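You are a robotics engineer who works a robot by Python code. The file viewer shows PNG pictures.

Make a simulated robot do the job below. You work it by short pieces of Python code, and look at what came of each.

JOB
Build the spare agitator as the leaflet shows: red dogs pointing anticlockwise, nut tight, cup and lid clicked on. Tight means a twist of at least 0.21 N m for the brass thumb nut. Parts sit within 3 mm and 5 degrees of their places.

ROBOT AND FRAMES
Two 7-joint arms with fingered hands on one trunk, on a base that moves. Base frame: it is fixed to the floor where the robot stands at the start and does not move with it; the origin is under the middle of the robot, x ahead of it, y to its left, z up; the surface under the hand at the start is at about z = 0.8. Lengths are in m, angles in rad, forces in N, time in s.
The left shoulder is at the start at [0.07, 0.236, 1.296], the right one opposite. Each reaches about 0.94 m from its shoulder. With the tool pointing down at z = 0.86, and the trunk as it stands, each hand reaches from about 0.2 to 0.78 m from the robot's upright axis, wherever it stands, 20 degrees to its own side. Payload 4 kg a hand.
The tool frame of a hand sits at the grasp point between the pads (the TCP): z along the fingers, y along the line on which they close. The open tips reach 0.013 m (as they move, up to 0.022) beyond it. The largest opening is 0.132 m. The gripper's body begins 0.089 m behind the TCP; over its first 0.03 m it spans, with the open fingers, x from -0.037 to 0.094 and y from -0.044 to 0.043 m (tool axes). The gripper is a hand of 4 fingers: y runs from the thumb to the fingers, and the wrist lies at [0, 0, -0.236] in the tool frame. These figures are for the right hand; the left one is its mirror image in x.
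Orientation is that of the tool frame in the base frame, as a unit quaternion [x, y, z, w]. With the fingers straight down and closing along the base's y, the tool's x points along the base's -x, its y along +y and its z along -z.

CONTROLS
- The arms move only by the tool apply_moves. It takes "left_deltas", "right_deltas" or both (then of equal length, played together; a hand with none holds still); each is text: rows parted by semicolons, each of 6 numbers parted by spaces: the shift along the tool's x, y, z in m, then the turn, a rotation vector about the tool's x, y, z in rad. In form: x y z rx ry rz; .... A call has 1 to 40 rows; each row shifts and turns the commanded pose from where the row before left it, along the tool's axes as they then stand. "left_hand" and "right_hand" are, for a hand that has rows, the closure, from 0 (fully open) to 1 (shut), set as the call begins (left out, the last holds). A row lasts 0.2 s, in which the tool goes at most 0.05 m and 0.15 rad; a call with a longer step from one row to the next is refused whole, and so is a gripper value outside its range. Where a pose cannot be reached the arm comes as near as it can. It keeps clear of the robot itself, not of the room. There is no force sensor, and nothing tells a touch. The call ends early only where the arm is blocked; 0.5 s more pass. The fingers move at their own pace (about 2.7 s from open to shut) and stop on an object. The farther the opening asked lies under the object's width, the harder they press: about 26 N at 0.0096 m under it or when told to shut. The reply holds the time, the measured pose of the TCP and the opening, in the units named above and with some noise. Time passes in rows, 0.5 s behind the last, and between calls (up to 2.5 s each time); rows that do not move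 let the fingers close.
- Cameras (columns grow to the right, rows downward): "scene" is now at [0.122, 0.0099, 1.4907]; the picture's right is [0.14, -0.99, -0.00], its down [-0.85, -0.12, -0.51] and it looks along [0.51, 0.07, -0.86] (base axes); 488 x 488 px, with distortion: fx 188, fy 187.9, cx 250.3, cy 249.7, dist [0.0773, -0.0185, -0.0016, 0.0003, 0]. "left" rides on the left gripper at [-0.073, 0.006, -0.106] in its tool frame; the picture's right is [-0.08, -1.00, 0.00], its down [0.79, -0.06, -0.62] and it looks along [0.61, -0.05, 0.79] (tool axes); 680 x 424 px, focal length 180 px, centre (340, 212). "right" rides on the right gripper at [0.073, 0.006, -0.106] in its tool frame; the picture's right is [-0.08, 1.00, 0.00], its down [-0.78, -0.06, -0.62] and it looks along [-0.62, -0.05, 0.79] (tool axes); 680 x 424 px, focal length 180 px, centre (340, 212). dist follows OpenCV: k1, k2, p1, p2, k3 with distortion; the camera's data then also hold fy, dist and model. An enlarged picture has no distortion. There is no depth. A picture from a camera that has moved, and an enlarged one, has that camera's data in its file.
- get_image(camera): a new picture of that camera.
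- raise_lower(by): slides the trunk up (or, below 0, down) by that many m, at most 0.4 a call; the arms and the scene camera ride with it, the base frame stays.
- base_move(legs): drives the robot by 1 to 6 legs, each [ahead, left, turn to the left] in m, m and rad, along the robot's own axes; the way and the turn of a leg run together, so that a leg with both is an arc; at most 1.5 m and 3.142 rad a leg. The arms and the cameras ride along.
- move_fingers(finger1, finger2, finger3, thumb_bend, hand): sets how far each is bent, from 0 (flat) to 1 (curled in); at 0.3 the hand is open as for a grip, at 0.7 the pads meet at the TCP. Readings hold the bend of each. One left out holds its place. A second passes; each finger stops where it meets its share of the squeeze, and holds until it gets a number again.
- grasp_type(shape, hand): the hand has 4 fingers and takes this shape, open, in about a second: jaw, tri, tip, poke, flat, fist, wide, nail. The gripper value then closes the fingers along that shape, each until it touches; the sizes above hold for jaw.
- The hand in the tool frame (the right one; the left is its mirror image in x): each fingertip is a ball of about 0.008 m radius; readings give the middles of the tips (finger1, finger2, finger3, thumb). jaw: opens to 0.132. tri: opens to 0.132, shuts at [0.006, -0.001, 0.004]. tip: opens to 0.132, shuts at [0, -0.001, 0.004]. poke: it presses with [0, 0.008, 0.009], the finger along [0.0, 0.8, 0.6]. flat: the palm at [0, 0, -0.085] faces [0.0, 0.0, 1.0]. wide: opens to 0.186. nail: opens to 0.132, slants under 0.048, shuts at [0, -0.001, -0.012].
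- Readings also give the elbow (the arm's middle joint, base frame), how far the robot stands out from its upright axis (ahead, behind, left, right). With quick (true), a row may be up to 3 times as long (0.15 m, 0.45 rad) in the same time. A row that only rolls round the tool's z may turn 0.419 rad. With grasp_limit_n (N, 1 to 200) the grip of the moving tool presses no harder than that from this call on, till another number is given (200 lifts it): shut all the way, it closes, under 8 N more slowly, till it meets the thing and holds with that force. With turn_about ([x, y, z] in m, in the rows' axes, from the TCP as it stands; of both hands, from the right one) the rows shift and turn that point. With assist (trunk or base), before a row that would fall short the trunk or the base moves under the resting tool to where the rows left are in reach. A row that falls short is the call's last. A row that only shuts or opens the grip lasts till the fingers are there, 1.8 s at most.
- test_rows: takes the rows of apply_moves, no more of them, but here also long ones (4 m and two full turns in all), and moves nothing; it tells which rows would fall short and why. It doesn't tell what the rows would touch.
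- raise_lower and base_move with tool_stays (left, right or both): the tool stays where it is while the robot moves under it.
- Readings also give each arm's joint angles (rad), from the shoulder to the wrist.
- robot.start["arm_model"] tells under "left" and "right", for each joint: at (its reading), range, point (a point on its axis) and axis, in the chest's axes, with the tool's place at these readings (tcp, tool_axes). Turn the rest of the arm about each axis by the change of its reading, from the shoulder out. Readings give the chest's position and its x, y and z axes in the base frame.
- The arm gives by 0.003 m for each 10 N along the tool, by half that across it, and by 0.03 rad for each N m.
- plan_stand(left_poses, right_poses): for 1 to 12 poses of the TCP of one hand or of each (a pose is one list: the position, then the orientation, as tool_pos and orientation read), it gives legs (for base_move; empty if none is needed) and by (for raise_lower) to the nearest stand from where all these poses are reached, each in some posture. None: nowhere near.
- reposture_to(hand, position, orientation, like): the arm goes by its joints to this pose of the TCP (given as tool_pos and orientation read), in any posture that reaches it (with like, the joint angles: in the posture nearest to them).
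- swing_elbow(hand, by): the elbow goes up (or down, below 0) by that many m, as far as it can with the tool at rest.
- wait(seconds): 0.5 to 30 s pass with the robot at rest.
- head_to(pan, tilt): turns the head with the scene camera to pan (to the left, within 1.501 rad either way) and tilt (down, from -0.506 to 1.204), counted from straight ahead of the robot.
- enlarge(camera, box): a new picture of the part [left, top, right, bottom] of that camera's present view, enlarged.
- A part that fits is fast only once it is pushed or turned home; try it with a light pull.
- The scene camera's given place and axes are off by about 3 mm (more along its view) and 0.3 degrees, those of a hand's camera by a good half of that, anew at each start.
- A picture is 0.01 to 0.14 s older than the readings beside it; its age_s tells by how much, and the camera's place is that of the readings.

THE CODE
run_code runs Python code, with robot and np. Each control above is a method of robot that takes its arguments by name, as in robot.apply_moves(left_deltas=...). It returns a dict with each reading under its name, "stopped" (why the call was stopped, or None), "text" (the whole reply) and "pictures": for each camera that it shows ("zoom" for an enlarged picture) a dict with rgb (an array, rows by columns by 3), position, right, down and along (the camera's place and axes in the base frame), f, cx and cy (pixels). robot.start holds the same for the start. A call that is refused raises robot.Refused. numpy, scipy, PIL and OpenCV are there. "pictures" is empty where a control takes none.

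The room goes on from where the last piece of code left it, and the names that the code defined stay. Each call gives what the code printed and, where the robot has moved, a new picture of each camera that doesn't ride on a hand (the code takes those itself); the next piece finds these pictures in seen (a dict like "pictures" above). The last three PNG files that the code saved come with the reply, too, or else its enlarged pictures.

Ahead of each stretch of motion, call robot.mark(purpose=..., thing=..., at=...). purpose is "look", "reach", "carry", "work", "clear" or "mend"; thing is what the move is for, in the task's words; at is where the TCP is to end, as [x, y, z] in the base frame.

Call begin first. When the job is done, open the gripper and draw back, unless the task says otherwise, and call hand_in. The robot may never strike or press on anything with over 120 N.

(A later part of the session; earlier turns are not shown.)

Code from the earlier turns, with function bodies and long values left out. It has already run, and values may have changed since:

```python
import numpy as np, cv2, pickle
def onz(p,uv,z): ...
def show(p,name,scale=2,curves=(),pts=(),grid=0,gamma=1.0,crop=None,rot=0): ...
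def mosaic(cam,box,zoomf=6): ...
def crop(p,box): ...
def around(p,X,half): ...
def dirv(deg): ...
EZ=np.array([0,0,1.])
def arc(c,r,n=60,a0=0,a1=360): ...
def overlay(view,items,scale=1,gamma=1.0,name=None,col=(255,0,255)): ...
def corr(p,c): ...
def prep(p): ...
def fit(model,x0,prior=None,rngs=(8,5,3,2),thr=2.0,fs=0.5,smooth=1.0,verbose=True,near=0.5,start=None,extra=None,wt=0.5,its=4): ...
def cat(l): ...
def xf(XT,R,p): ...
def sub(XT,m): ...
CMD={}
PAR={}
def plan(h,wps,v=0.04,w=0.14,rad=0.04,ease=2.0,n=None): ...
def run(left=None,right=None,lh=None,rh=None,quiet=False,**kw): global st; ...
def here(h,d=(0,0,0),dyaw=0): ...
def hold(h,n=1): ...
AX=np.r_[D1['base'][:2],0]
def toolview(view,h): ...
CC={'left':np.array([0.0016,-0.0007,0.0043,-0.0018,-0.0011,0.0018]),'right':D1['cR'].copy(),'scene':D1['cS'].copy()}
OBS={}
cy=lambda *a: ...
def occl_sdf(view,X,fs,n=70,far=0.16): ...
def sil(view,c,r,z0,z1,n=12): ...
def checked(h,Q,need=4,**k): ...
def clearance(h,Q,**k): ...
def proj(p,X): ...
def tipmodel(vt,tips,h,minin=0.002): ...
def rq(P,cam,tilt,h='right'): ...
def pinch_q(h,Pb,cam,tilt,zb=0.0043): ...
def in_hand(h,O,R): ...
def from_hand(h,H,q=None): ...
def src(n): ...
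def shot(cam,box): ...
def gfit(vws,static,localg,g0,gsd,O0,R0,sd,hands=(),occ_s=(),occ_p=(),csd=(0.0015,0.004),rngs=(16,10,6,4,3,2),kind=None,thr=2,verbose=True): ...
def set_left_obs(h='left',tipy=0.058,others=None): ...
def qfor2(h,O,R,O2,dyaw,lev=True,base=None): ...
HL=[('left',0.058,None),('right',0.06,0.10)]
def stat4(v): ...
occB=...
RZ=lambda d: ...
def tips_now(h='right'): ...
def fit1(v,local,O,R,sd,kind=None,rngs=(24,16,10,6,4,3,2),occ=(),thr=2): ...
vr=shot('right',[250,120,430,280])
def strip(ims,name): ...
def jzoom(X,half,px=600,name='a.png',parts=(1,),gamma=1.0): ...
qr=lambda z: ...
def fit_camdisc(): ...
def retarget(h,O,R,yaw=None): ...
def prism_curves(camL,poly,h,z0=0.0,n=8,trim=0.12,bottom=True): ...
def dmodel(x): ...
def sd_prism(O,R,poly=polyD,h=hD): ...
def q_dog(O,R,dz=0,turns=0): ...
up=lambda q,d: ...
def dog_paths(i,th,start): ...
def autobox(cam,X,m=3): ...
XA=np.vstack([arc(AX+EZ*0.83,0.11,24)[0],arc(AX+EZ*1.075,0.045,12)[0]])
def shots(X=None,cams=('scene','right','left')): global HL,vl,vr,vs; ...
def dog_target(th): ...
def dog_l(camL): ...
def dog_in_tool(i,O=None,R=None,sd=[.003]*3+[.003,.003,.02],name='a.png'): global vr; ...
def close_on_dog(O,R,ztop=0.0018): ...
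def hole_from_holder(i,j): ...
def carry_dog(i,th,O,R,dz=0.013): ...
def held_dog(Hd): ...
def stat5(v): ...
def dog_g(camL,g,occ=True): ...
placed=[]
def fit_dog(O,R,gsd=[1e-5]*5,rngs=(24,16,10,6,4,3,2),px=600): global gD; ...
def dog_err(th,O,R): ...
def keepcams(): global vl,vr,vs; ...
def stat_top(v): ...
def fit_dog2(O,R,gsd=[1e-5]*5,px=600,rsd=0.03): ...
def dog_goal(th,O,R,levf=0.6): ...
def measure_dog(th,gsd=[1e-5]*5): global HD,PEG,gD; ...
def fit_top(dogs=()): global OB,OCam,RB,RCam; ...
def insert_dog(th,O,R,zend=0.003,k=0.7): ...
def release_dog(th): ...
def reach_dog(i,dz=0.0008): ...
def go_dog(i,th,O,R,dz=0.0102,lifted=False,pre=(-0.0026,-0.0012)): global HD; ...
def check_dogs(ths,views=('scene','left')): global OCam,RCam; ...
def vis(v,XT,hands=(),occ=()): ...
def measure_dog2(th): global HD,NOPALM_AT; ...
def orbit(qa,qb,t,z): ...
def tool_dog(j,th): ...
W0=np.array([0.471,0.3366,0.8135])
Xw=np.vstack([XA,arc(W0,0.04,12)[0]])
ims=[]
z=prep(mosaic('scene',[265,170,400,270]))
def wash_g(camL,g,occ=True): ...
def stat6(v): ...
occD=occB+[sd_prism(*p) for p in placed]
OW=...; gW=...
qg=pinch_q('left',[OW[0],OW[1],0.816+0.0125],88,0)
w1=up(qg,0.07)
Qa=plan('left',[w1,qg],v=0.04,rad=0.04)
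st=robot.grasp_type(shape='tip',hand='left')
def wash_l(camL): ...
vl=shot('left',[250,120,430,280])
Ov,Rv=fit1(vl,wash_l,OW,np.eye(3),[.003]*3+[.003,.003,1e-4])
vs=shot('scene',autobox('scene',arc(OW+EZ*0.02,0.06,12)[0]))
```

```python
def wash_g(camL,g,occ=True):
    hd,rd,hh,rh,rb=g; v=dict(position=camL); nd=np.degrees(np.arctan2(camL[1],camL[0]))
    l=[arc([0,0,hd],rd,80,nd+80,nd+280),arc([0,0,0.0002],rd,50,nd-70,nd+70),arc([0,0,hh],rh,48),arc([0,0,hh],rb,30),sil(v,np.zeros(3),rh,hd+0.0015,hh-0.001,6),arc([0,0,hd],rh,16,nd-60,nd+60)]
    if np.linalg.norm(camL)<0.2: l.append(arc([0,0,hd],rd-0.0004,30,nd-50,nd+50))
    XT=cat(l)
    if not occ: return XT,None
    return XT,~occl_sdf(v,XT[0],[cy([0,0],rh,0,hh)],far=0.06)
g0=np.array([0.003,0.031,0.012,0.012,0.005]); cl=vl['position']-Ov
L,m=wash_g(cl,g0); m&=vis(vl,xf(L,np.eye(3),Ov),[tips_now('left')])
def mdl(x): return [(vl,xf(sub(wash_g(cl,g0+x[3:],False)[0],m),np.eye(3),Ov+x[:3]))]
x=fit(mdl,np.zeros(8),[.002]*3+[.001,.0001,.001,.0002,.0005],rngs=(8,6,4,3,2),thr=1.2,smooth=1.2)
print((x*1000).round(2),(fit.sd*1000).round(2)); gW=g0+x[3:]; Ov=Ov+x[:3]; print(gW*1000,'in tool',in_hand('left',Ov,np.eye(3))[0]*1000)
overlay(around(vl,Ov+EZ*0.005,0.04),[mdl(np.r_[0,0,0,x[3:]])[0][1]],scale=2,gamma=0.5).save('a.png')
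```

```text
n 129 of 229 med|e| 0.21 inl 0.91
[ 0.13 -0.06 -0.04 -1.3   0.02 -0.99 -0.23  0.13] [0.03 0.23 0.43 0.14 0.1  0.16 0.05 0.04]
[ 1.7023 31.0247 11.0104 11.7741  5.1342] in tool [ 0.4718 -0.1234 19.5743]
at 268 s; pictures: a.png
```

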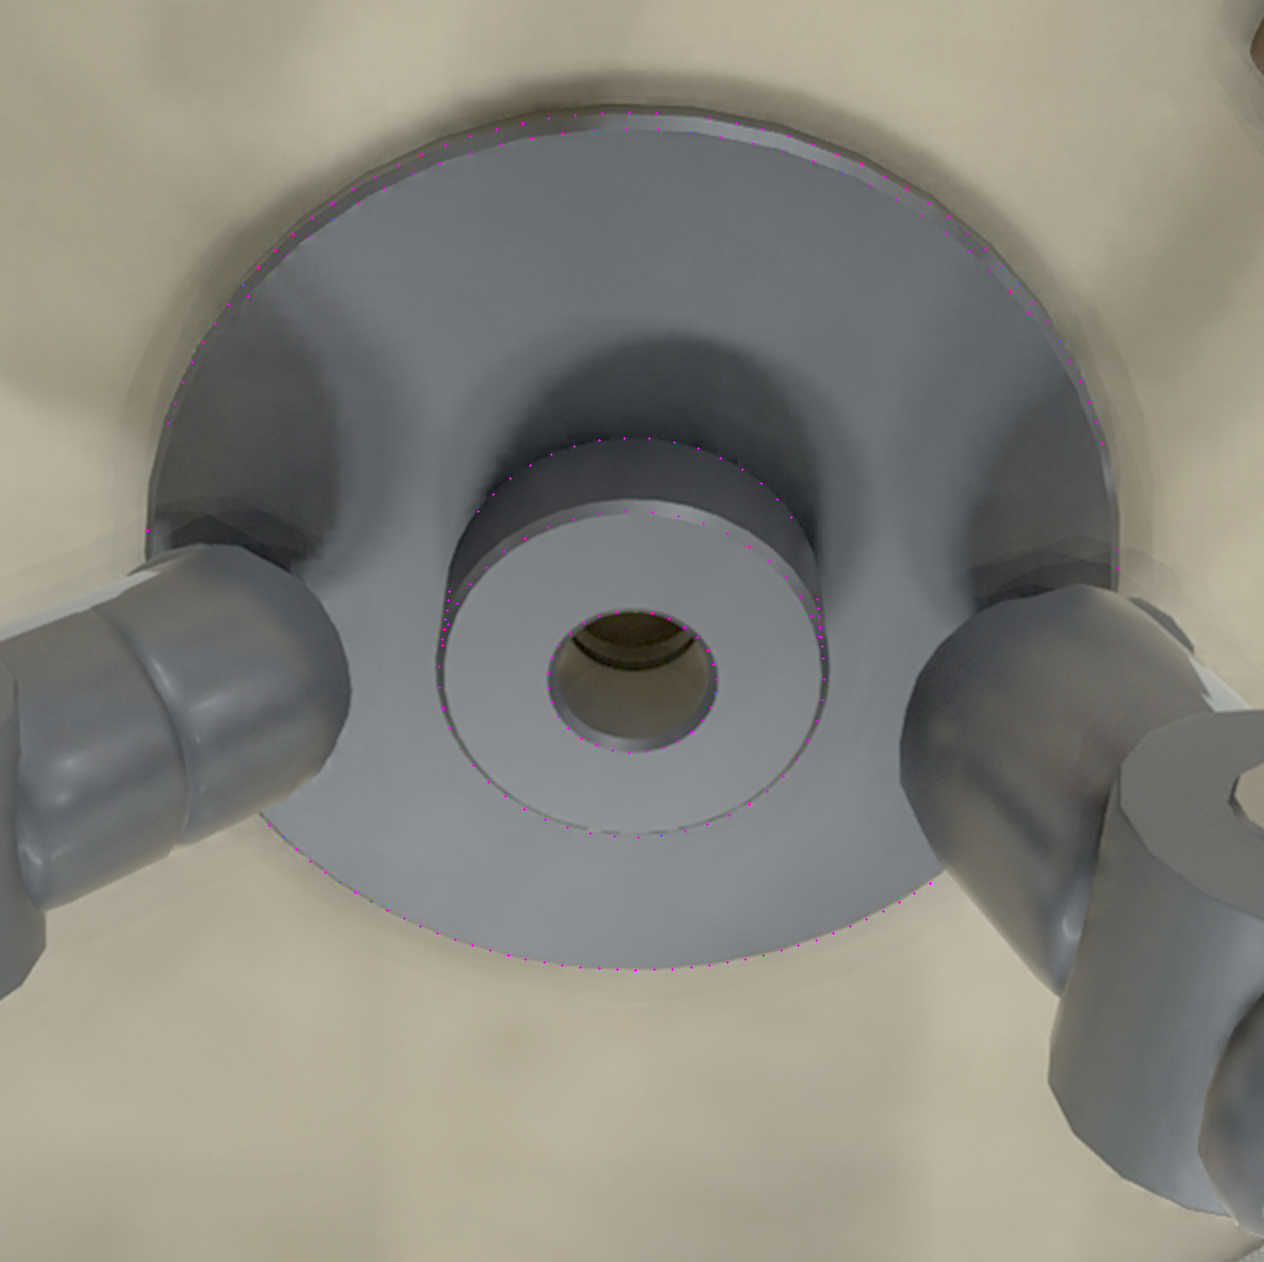

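```python
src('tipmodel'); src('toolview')
tp=np.array([st['left_fingertips']]); 
vt=toolview(vl,'left'); M=tipmodel(vt,np.array(st['left_fingertips']),'left'); print(type(M),len(M))
overlay(vt,[M] if isinstance(M,tuple) else M,scale=1,gamma=0.6).save('a.png')
```

```text
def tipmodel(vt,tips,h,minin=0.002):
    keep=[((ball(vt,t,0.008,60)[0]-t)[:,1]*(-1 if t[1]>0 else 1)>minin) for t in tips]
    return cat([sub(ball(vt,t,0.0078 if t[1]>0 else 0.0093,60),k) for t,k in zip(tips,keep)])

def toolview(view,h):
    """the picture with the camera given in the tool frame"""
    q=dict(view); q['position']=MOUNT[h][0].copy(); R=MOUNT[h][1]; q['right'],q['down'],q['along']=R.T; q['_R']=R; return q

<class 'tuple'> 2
at 268 s; pictures: a.png
```

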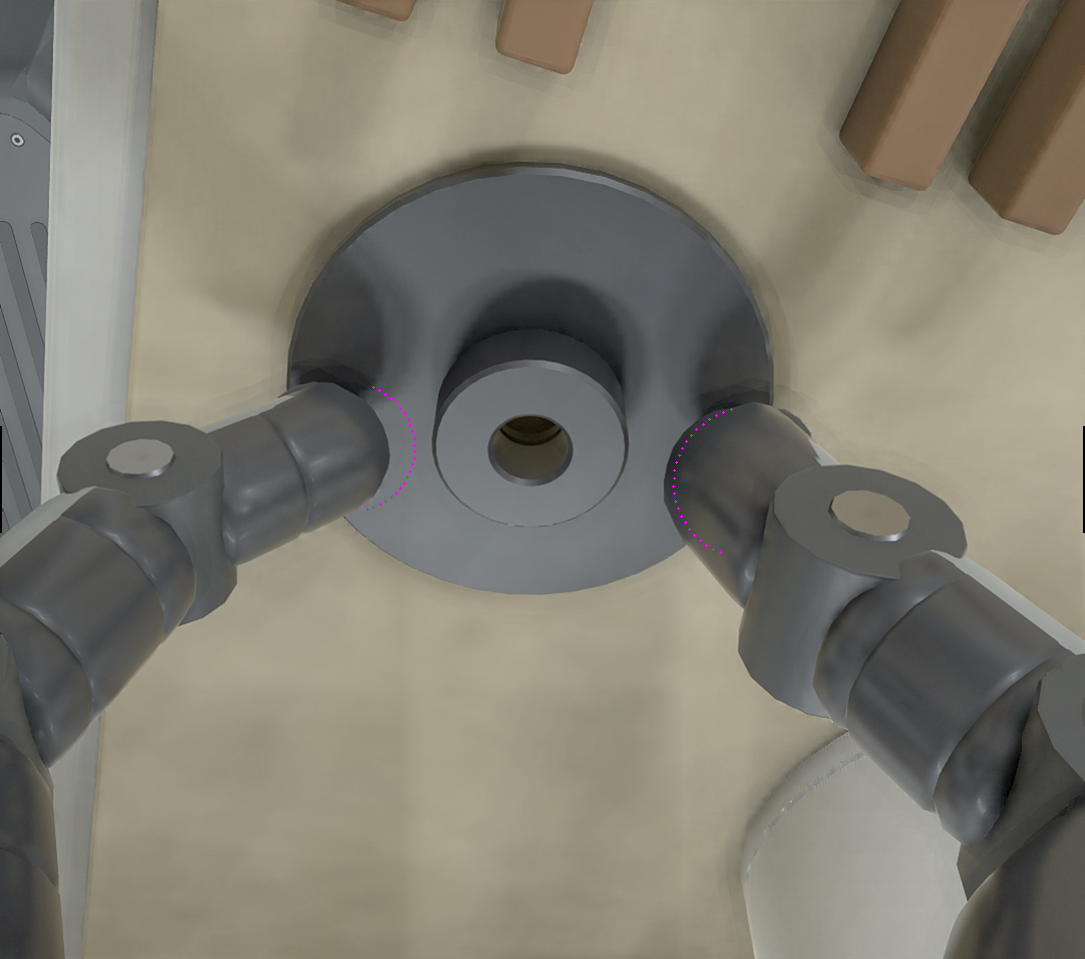

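```python
vt2=corr(vt,CC['left']); M=tipmodel(vt2,np.array(st['left_fingertips'])[[1,3]],'left',minin=0.0)
overlay(crop(vt2,[250,330,850,620]),[M],scale=2,gamma=0.6).save('a.png'); print(st['left_fingertips'],st['left_grip_width'])
```

```text
[[-0.0232, 0.1008, -0.0103], [-0.0006, 0.0234, 0.0049], [0.023, 0.1004, -0.0103], [0.0, -0.0258, 0.0037]] 0.0329
at 268 s; pictures: a.png
```

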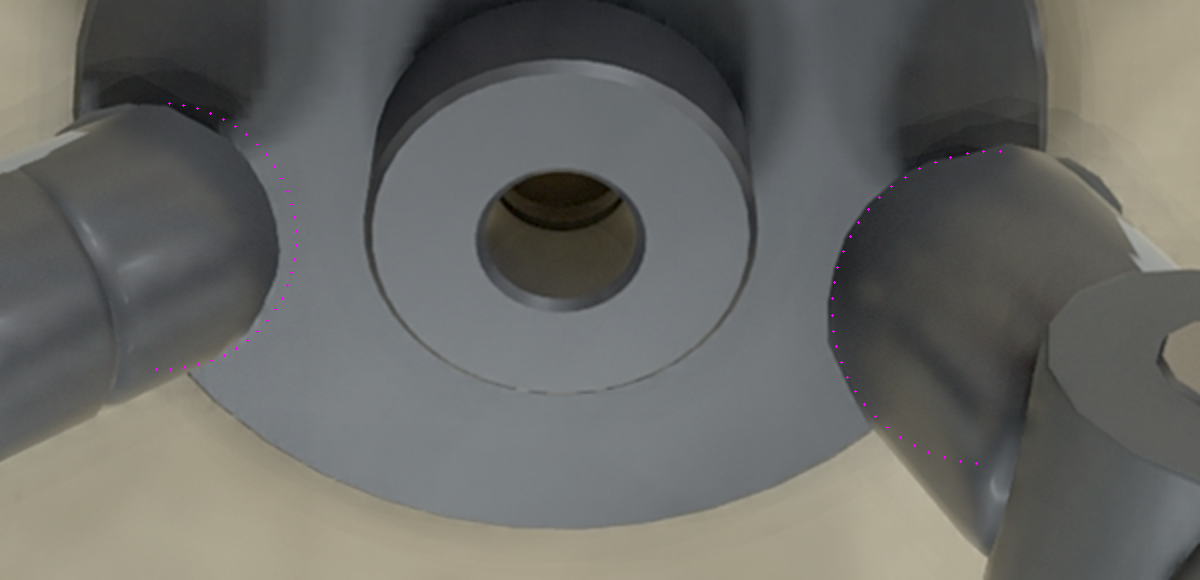

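```python
q=here('left',CMD['left'][1]@np.array([0.0004,0.0002,0.0031]))
run(left=np.array([q,q])); run(left=hold('left',1),lh=1.0,grasp_limit_n=4); print(st['left_fingertips'],st['left_bend'])
def wash_in_tool(O,R,sd=[.002]*3+[.02,.02,1e-4]):
    global vl
    vl=shot('left',[250,120,430,280]); O,R=fit1(vl,wash_l,O,R,sd,thr=1.2,rngs=(14,10,6,4,3,2)); Hw=in_hand('left',O,R)
    print('washer in tool',(Hw[0]*1000).round(2),'up',Hw[1][:,2].round(3),'hub top z',round(1000*(Hw[0][2]-gW[2]),2)); overlay(vl,[fit1.m],scale=1,gamma=0.6).save('a.png'); return O,R
Ov2,Rv2=wash_in_tool(Ov,np.eye(3))
```

```text
left t 268.5 pos [0.4702 0.334  0.8297] err mm [-1.6 -2.2  2.7] mrad [ 1.4  4.6 -1.9] grip 0.0333 q [ 1.44  1.03 -2.16  1.92 -0.91 -0.3  -0.81] chest z 1.361
left t 269.2 pos [0.4706 0.334  0.8298] err mm [-1.2 -2.2  2.8] mrad [ 1.3  1.7 -1.9] grip 0.0219 q [ 1.44  1.03 -2.16  1.92 -0.91 -0.3  -0.81] chest z 1.3609
[[-0.0229, 0.1004, -0.0098], [0.0, 0.0193, 0.005], [0.0232, 0.1, -0.0102], [-0.0001, -0.0209, 0.0036]] [0.03, 0.64, 0.03, 0.63]
  n 120 of 216 med|e| 0.16 inl 0.95
  d mm [-0.69  0.37 -0.65] mrad [ 2.6  7.9 -0. ]
washer in tool [-0.28  0.4  17.13] up [ 0.002 -0.008 -1.   ] hub top z 6.12
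at 269 s; pictures: scene, a.png
```

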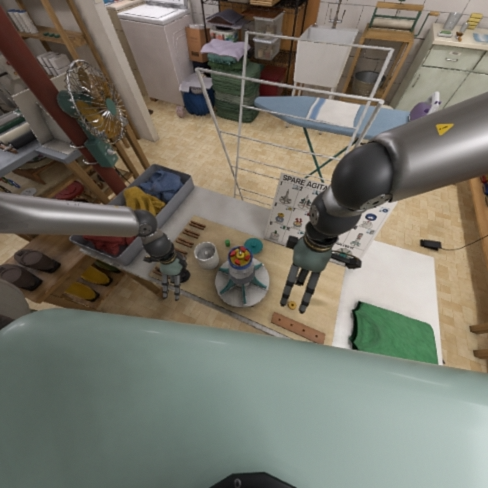

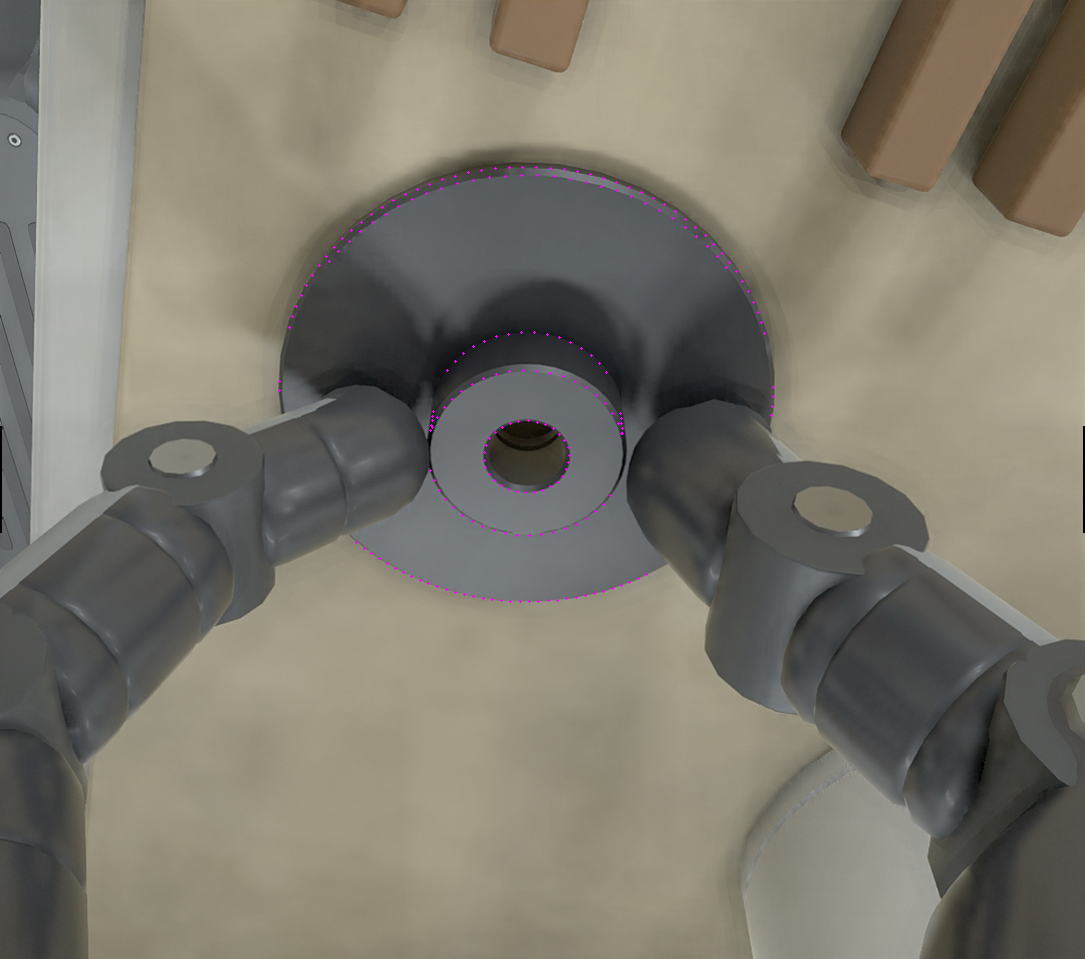

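```python
q=here('left',(0,0,-0.0032))
run(left=np.array([q,q]),lh=1.0,grasp_limit_n=1.5); print(st['left_fingertips'],st['left_bend'])
Ov2,Rv2=wash_in_tool(Ov2,np.eye(3))
```

```text
left t 270.1 pos [0.4699 0.3338 0.8294] err mm [-1.9 -2.4  5.6] mrad [ 1.3 -3.9 -3.3] grip 0.0219 q [ 1.43  1.03 -2.16  1.91 -0.9  -0.3  -0.81] chest z 1.3604
[[-0.0236, 0.0964, -0.0071], [-0.0001, 0.0184, 0.0048], [0.0229, 0.0977, -0.0071], [-0.0005, -0.0201, 0.0025]] [0.06, 0.64, 0.06, 0.63]
  n 136 of 211 med|e| 0.18 inl 0.96
  d mm [-0.37  0.22 -2.85] mrad [ 2.9 13.9 -0. ]
washer in tool [-0.48  0.78 16.78] up [ 0.002 -0.014 -1.   ] hub top z 5.77
at 270 s; pictures: scene, a.png
```

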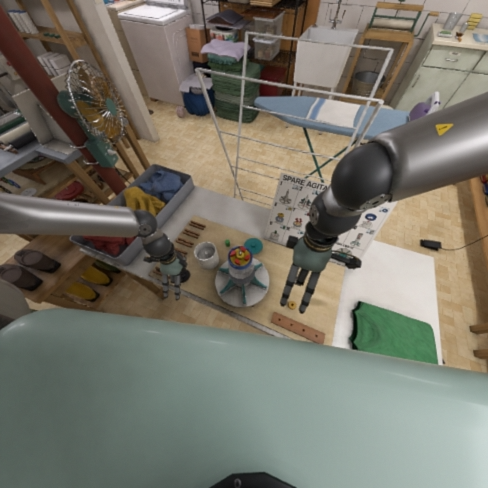

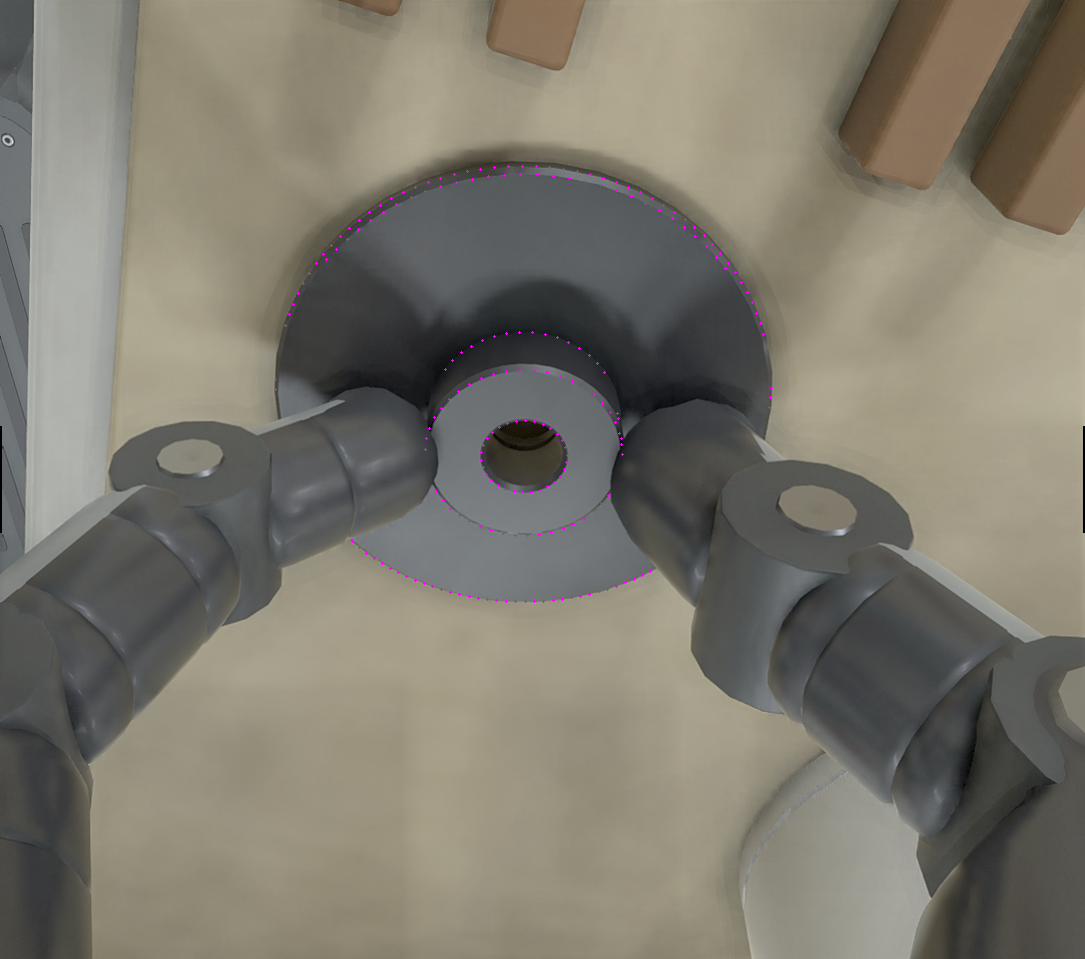

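```python
Xq=arc(OW+EZ*0.012,0.04,12)[0]
a=shot('right',autobox('right',Xq,6)); b=shot('scene',autobox('scene',Xq,4))
strip([show(a,None,scale=900/a['rgb'].shape[1],gamma=0.5,rot=180),show(b,None,scale=900/b['rgb'].shape[1],gamma=0.5)],'a.png')
print(a['rgb'].shape)
```

```text
(425, 683, 3)
at 270 s; pictures: a.png
```

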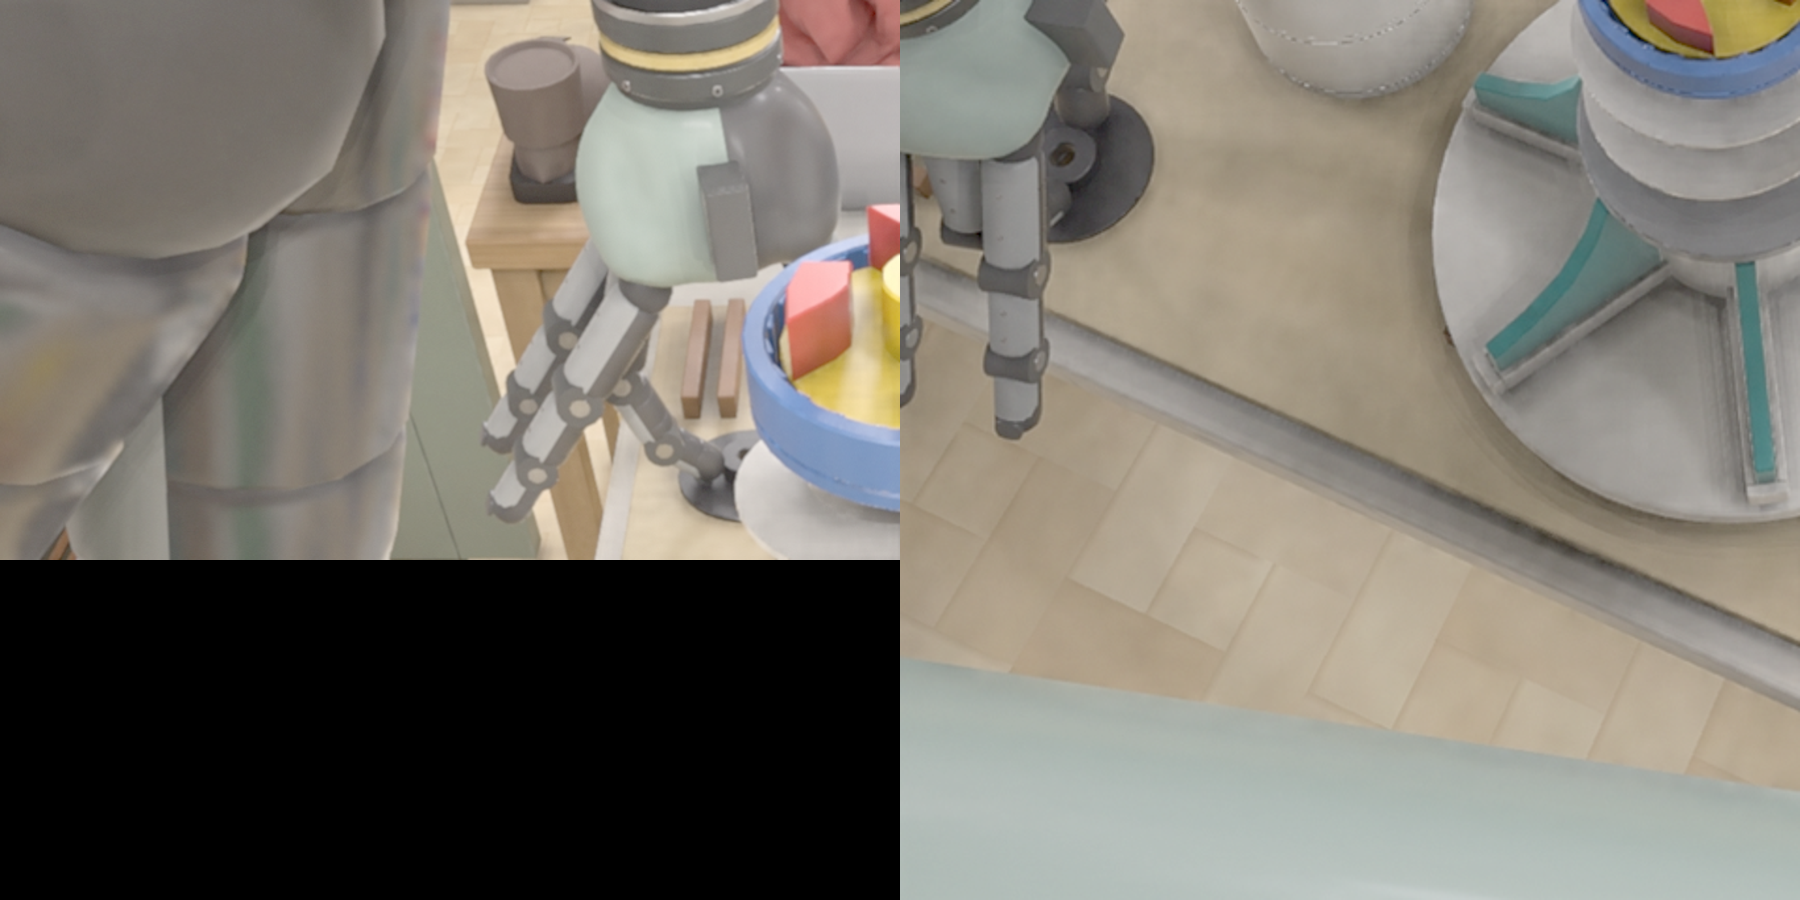

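```python
robot.mark(purpose='carry',thing='black washer',at=[float(x) for x in pinch_q('left',AX+EZ*1.055,45,0)[:3]])
q0=PAR['left'].copy()
run(left=np.array([up(q0,0.0025),up(q0,0.004),up(q0,0.0065),up(q0,0.0085)]),lh=1.0,grasp_limit_n=3); print(st['left_fingertips'],st['left_bend'])
Hq=(np.array([-0.0005,0.0008,0.0168]),in_hand('left',Ov2,np.eye(3))[1]); O,R=from_hand('left',Hq)
Ov3,Rv3=wash_in_tool(O,R,sd=[.002]*3+[.05,.05,1e-4]); va=vl
```

```text
left t 271.3 pos [0.4695 0.334  0.8323] err mm [-2.3 -2.2  0. ] mrad [ 1.3  1.7 -1.9] grip 0.0207 q [ 1.44  1.04 -2.16  1.92 -0.92 -0.29 -0.8 ] chest z 1.3599
[[-0.0229, 0.092, -0.0036], [-0.0001, 0.0184, 0.0048], [0.0229, 0.096, -0.0062], [-0.0005, -0.0201, 0.0025]] [0.12, 0.64, 0.07, 0.63]
  n 131 of 210 med|e| 0.17 inl 0.97
  d mm [ 0.51  0.06 -0.5 ] mrad [2.5 0.6 0. ]
washer in tool [-0.57  0.29 17.3 ] up [ 0.002 -0.001 -1.   ] hub top z 6.29
at 271 s; pictures: scene, a.png
```

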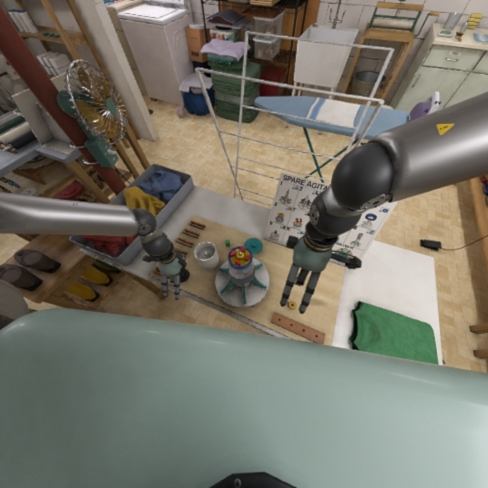

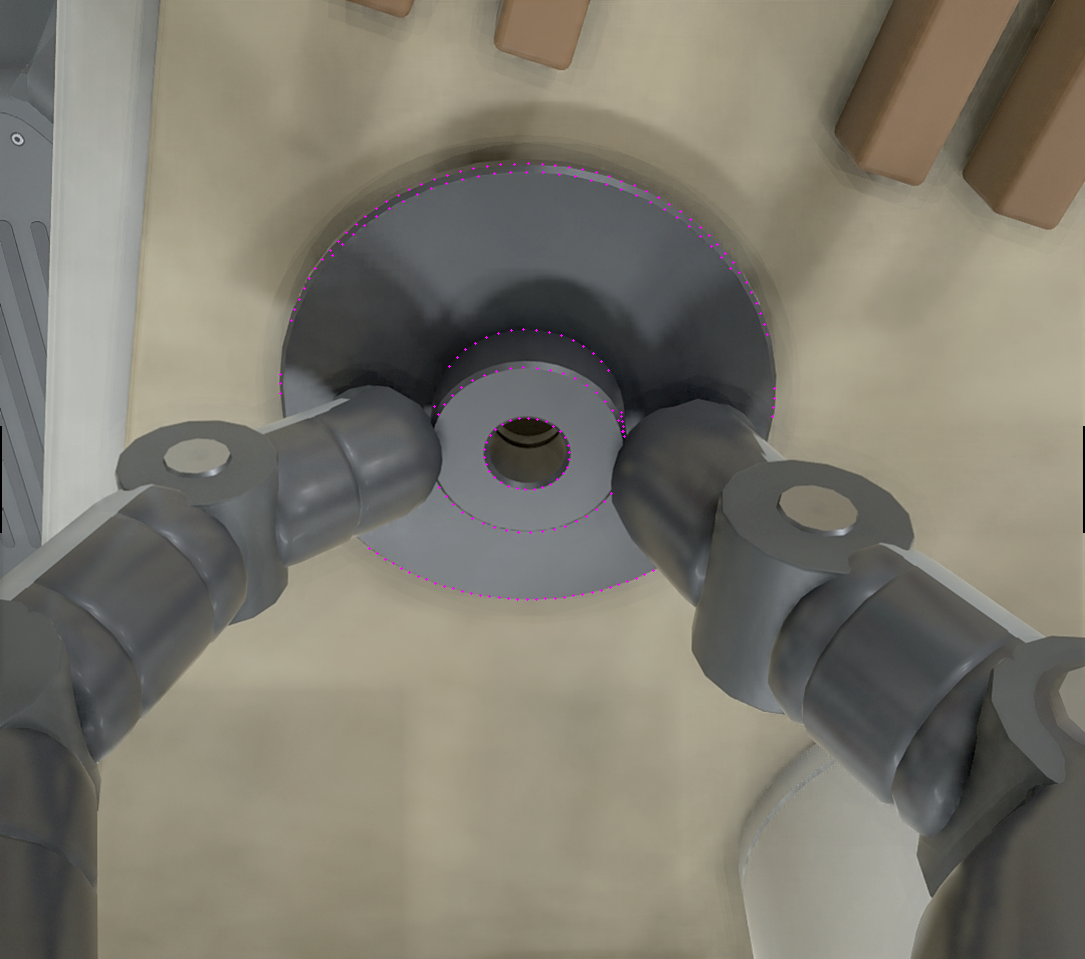

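```python
HW=in_hand('left',Ov3,Rv3); q0=PAR['left'].copy()
run(left=np.array([up(q0,d) for d in(0.003,0.007,0.012,0.016,0.019)])); print(st['left_fingertips'],st['left_bend'])
O,R=from_hand('left',HW); Ov4,Rv4=wash_in_tool(O,R,sd=[.002]*3+[.05,.05,1e-4])
def shift_px(a,b,box):
    A=a['rgb'][box[1]:box[3],box[0]:box[2]].astype(np.float32).mean(2); B=b['rgb'][box[1]:box[3],box[0]:box[2]].astype(np.float32).mean(2)
    w=np.eye(2,3,dtype=np.float32); cv2.findTransformECC(A,B,w,cv2.MOTION_TRANSLATION,(3,100,1e-6),None,3); return w[:,2].round(2)
print('hub bore shift px',shift_px(va,vl,[470,400,590,510]),'finger',shift_px(va,vl,[150,420,300,520]),'thumb',shift_px(va,vl,[740,460,900,560]))
```

```text
left t 272.8 pos [0.4704 0.3349 0.8522] err mm [-1.4 -1.3  0.9] mrad [ 1.3  1.7 -1.9] grip 0.0207 q [ 1.48  1.07 -2.14  1.97 -0.97 -0.28 -0.78] chest z 1.3599
[[-0.0229, 0.092, -0.0036], [-0.0001, 0.0184, 0.0048], [0.0229, 0.096, -0.0062], [-0.0005, -0.0201, 0.0025]] [0.12, 0.64, 0.07, 0.63]
  n 131 of 209 med|e| 0.25 inl 0.98
  d mm [0.03 0.08 0.14] mrad [ 2.9 -0.9 -0. ]
washer in tool [-0.65  0.27 17.16] up [ 0.005  0.    -1.   ] hub top z 6.15
hub bore shift px [-0.16  1.66] finger [0.11 0.1 ] thumb [0.02 0.07]
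at 273 s; pictures: scene, a.png
```

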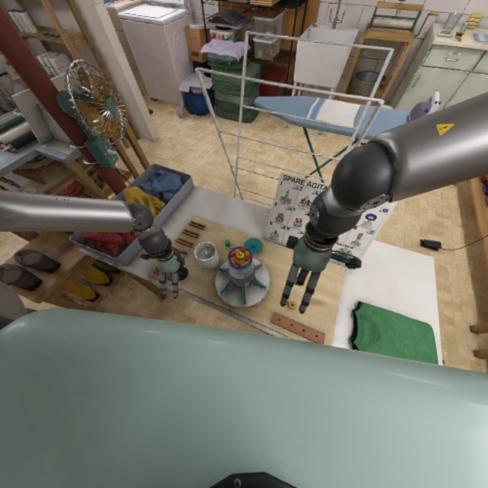

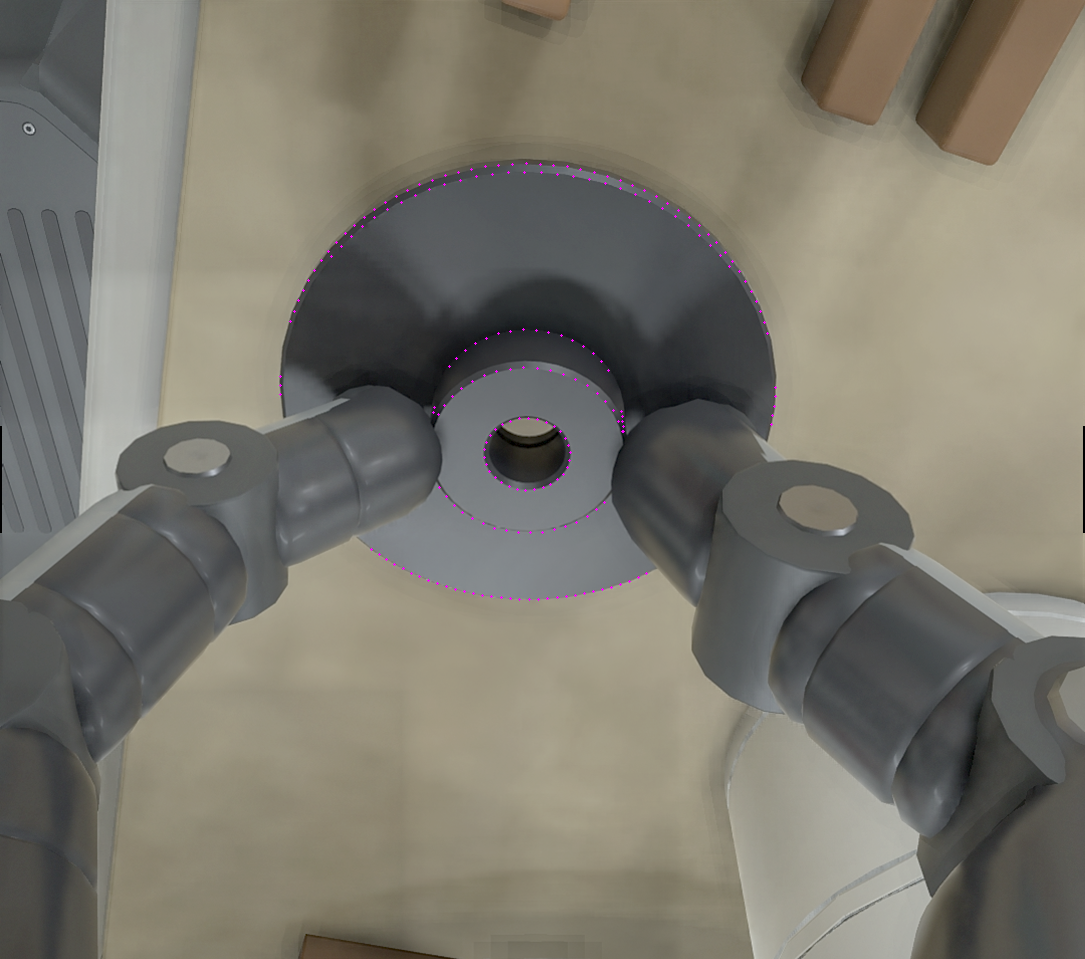

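```python
OBS.pop('black'); OBS.pop('blackhub')
Oh,Rh=Ov4.copy(),Rv4.copy(); HW=in_hand('left',Oh,Rh)
heldW=np.vstack([arc([0,0,0],r,30)[0] for r in(0.031,0.02,0.008)])@HW[1].T+HW[0]
qr=lambda z:qfor2('left',Oh,Rh,AX+EZ*z,-40)
w1=PAR['left'].copy(); w1[2]+=0.07; w1[1]-=0.01; w1[3]-=5
w2=qr(1.085); w2[:3]+=dirv(92)*0.10; w2[3]+=8
Qb=plan('left',[w1,w2,qr(1.088),qr(1.0715)],v=0.032,rad=0.03,ease=2.5)
print(len(Qb)); checked('left',Qb,need=4,tipy=0.019,others=0.085,held=heldW,top=6)
run(left=np.vstack([Qb,Qb[-1:]])); print(st['left_fingertips'])
def fit_wash():
    global HW
    shots(); O,R=from_hand('left',HW)
    O2,R2,_=gfit([vs,vr,vl],stat6,wash_g,gW,[1e-5]*5,O,R,[.003]*3+[.04,.04,1e-4],hands=HL,occ_s=occD+[cy(O[:2],0.031,O[2]-0.0005,O[2]+0.002),cy(O[:2],0.012,O[2],O[2]+0.011)],occ_p=[OBS['stud']],rngs=(24,16,10,6,4,3,2),thr=1.5); keepcams()
    print(((O2-AX)*1000).round(2),R2[:,2].round(3)); jzoom(O2,0.045,620,parts=(0,1),gamma=0.7); return O2,R2
O2,R2_=fit_wash()
```

```text
16
  clear: [(np.float64(4.9), 'stud', 'row15', 'held'), (np.float64(28.7), 'camhub', 'row15', 'held'), (np.float64(28.7), 'pdog0', 'row15', 'held'), (np.float64(28.9), 'pdog1', 'row15', 'held'), (np.float64(28.9), 'pdog3', 'row15', 'held'), (np.float64(29.0), 'pdog2', 'row15', 'held')]
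left t 277.4 pos [0.4791 0.0794 1.0873] err mm [-2.2 -2.   1.3] mrad [5.3 6.3 0.9] grip 0.0001 q [ 2.03  0.41 -1.95  2.18 -1.18  0.24 -0.56] chest z 1.3615
[[-0.0227, 0.0893, -0.0037], [0.0008, 0.0045, 0.0043], [0.0231, 0.0911, -0.0023], [0.0005, -0.0096, 0.0034]]
  n 1086 of 2384 med|e| 0.17 inl 0.96
  part d mm [ 0.73 -1.7   0.32] mrad [ 1.6 -7.1 -0. ] sd [0.07 0.1  0.09 3.76 4.49 0.1 ]
  cam scene [-0.  -1.1 -0.3 -1.5  0.2 -2.5]
  cam right [-0.9  0.5 -0.7  2.1 -1.5  6.6]
  cam left [ 1.   1.  -0.3 -0.4  2.5 -1.4]
  g mm [ 1.7  31.03 11.01 11.77  5.13] sd [0.01 0.01 0.01 0.01 0.01]
[   0.76   -2.81 1071.81] [-0.006  0.002  1.   ]
at 277 s; pictures: scene, a.png
```

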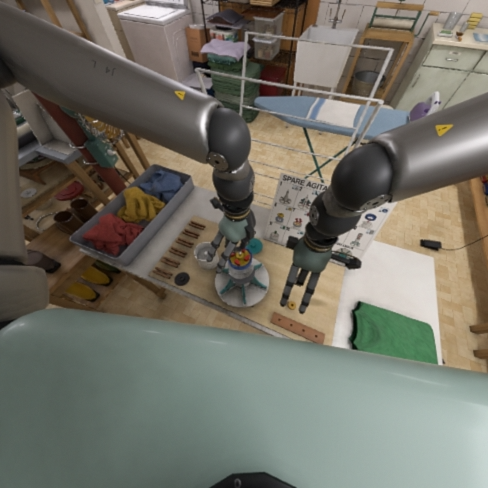

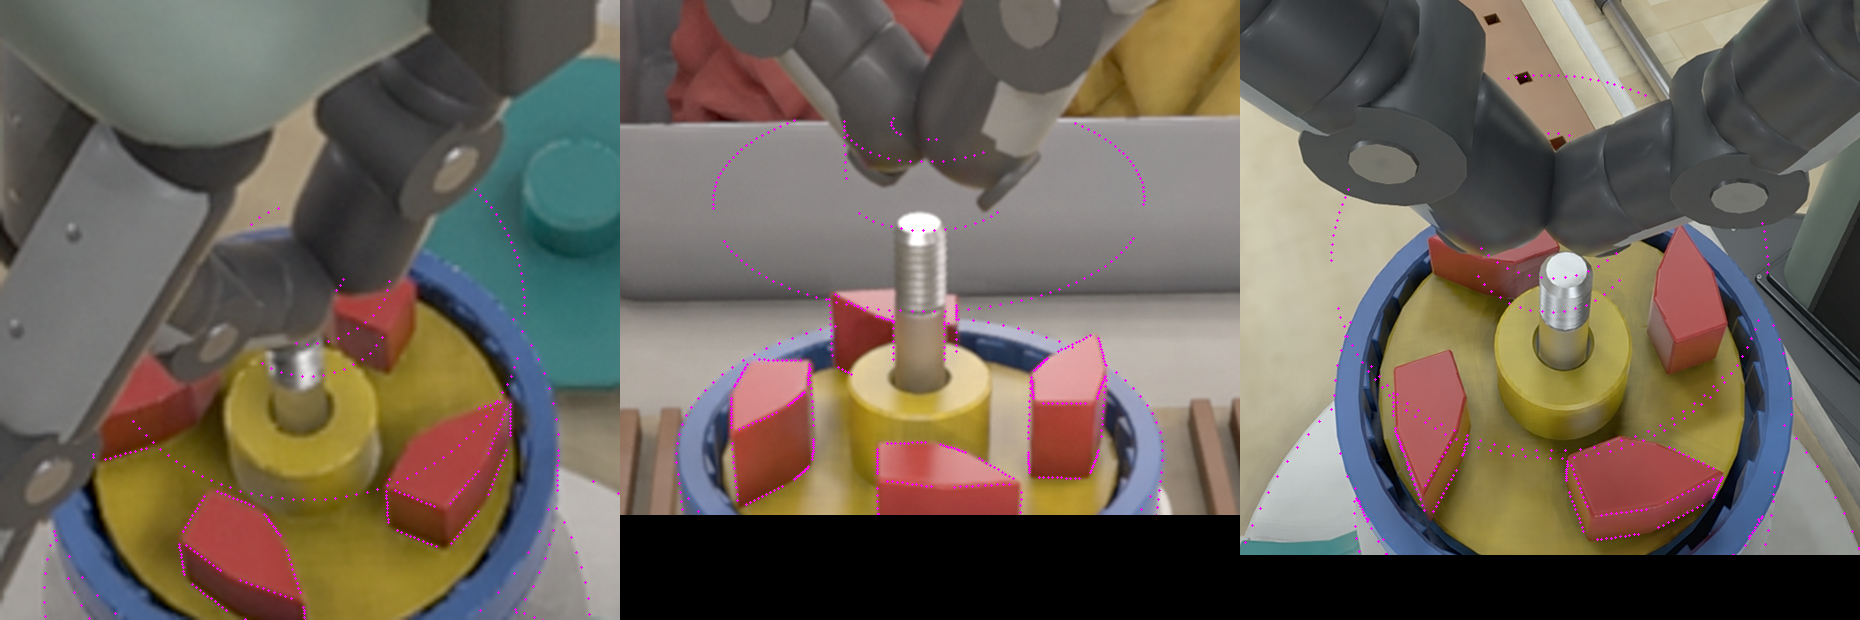

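```python
vs=shot('scene',[150,225,275,315]); show(vs,'a.png',scale=2,gamma=0.6)
print(onz(vs,np.array([[0,0.]]),0.8155))
b=robot.get_image(camera='right')['pictures']['right']; print(proj(b,OW))
vr=shot('right',[320,190,400,270]); show(vr,'b.png',scale=2,gamma=0.6,rot=180)
```

```text
Traceback (most recent call last):
  File "code162", line 3, in <module>
    print(onz(vs,np.array([[0,0.]]),0.8155))
          ~~~^^^^^^^^^^^^^^^^^^^^^^^^^^^^^^
IndexError: index 1 is out of bounds for axis 0 with size 1
at 277 s; pictures: a.png
```

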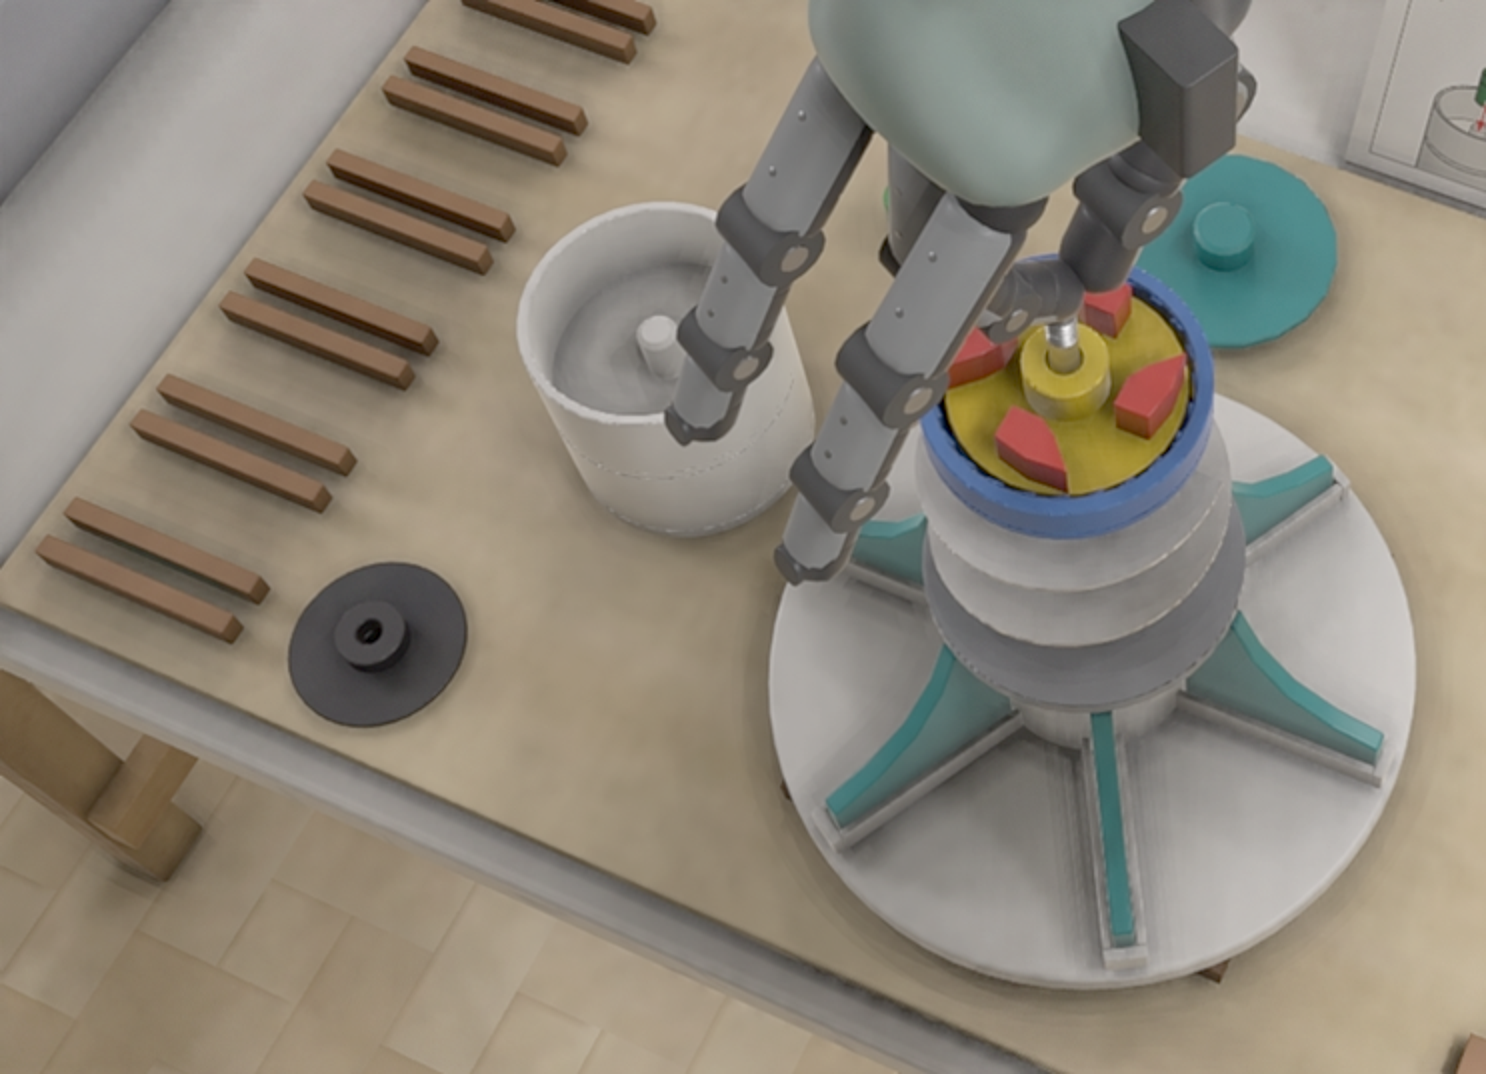

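```python
W1=onz(vs,(372/2,637/2),0.8253); print(W1)
OW2,_,_=gfit([vs],stat6,wash_g,gW,[1e-5]*5,np.r_[W1[:2],0.8141],np.eye(3),[.003,.003,1e-4,1e-4,1e-4,1e-4],hands=HL,occ_s=occD,rngs=(12,8,5,3,2)); print(OW2)
OBS['black']=cy(OW2[:2],0.031,0.8127,0.816); OBS['blackhub']=cy(OW2[:2],0.012,0.8127,0.8253)
qg=pinch_q('left',[OW2[0],OW2[1],0.816+0.0125],88,0)
robot.mark(purpose='mend',thing='black washer',at=[float(x) for x in qg[:3]])
st=robot.grasp_type(shape='nail',hand='left'); print(st['left_fingertips'])
w=rq([0.478,0.165,1.092],76,0,'left')
Q=plan('left',[w],v=0.012,w=0.07,n=10); print(len(Q))
run(left=Q,lh=0.745,grasp_limit_n=5); print(st['left_fingertips'],st['left_bend'])
P=CMD['left'][0]; a=shot('right',autobox('right',arc(P,0.045,12)[0],12)); b=shot('left',[260,150,420,270])
show(around(a,P+EZ*0.005,0.045),'a.png',scale=4.5,gamma=0.6,rot=180); show(b,'b.png',scale=1.3,gamma=0.6)
```

```text
[0.4566 0.3329 0.8253]
  n 661 of 1033 med|e| 0.15 inl 0.99
  part d mm [ 0.55  1.05 -0.01] mrad [-0.  0. -0.] sd [0.41 0.26 0.1  0.1  0.1  0.1 ]
  cam scene [-0.  -1.  -0.9 -1.1  0.1 -3.1]
  g mm [ 1.7  31.02 11.01 11.77  5.13] sd [0.01 0.01 0.01 0.01 0.01]
[0.4571 0.334  0.8141]
[[-0.0229, 0.1029, -0.0129], [-0.0002, 0.0713, 0.0056], [0.0231, 0.1026, -0.0122], [-0.0005, -0.0702, 0.0059]]
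10
left t 280.8 pos [0.4769 0.164  1.0915] err mm [-2.5 -1.6  2.2] mrad [4.  4.1 3.4] grip 0.0356 q [ 2.08  0.66 -2.    2.29 -1.24  0.22 -0.23] chest z 1.3599
[[-0.0229, 0.0989, -0.0096], [0.0, 0.0235, -0.0109], [0.0231, 0.103, -0.0116], [-0.0004, -0.0304, -0.0116]] [0.04, 0.65, 0.01, 0.42]
at 281 s; pictures: scene, a.png, b.png
```

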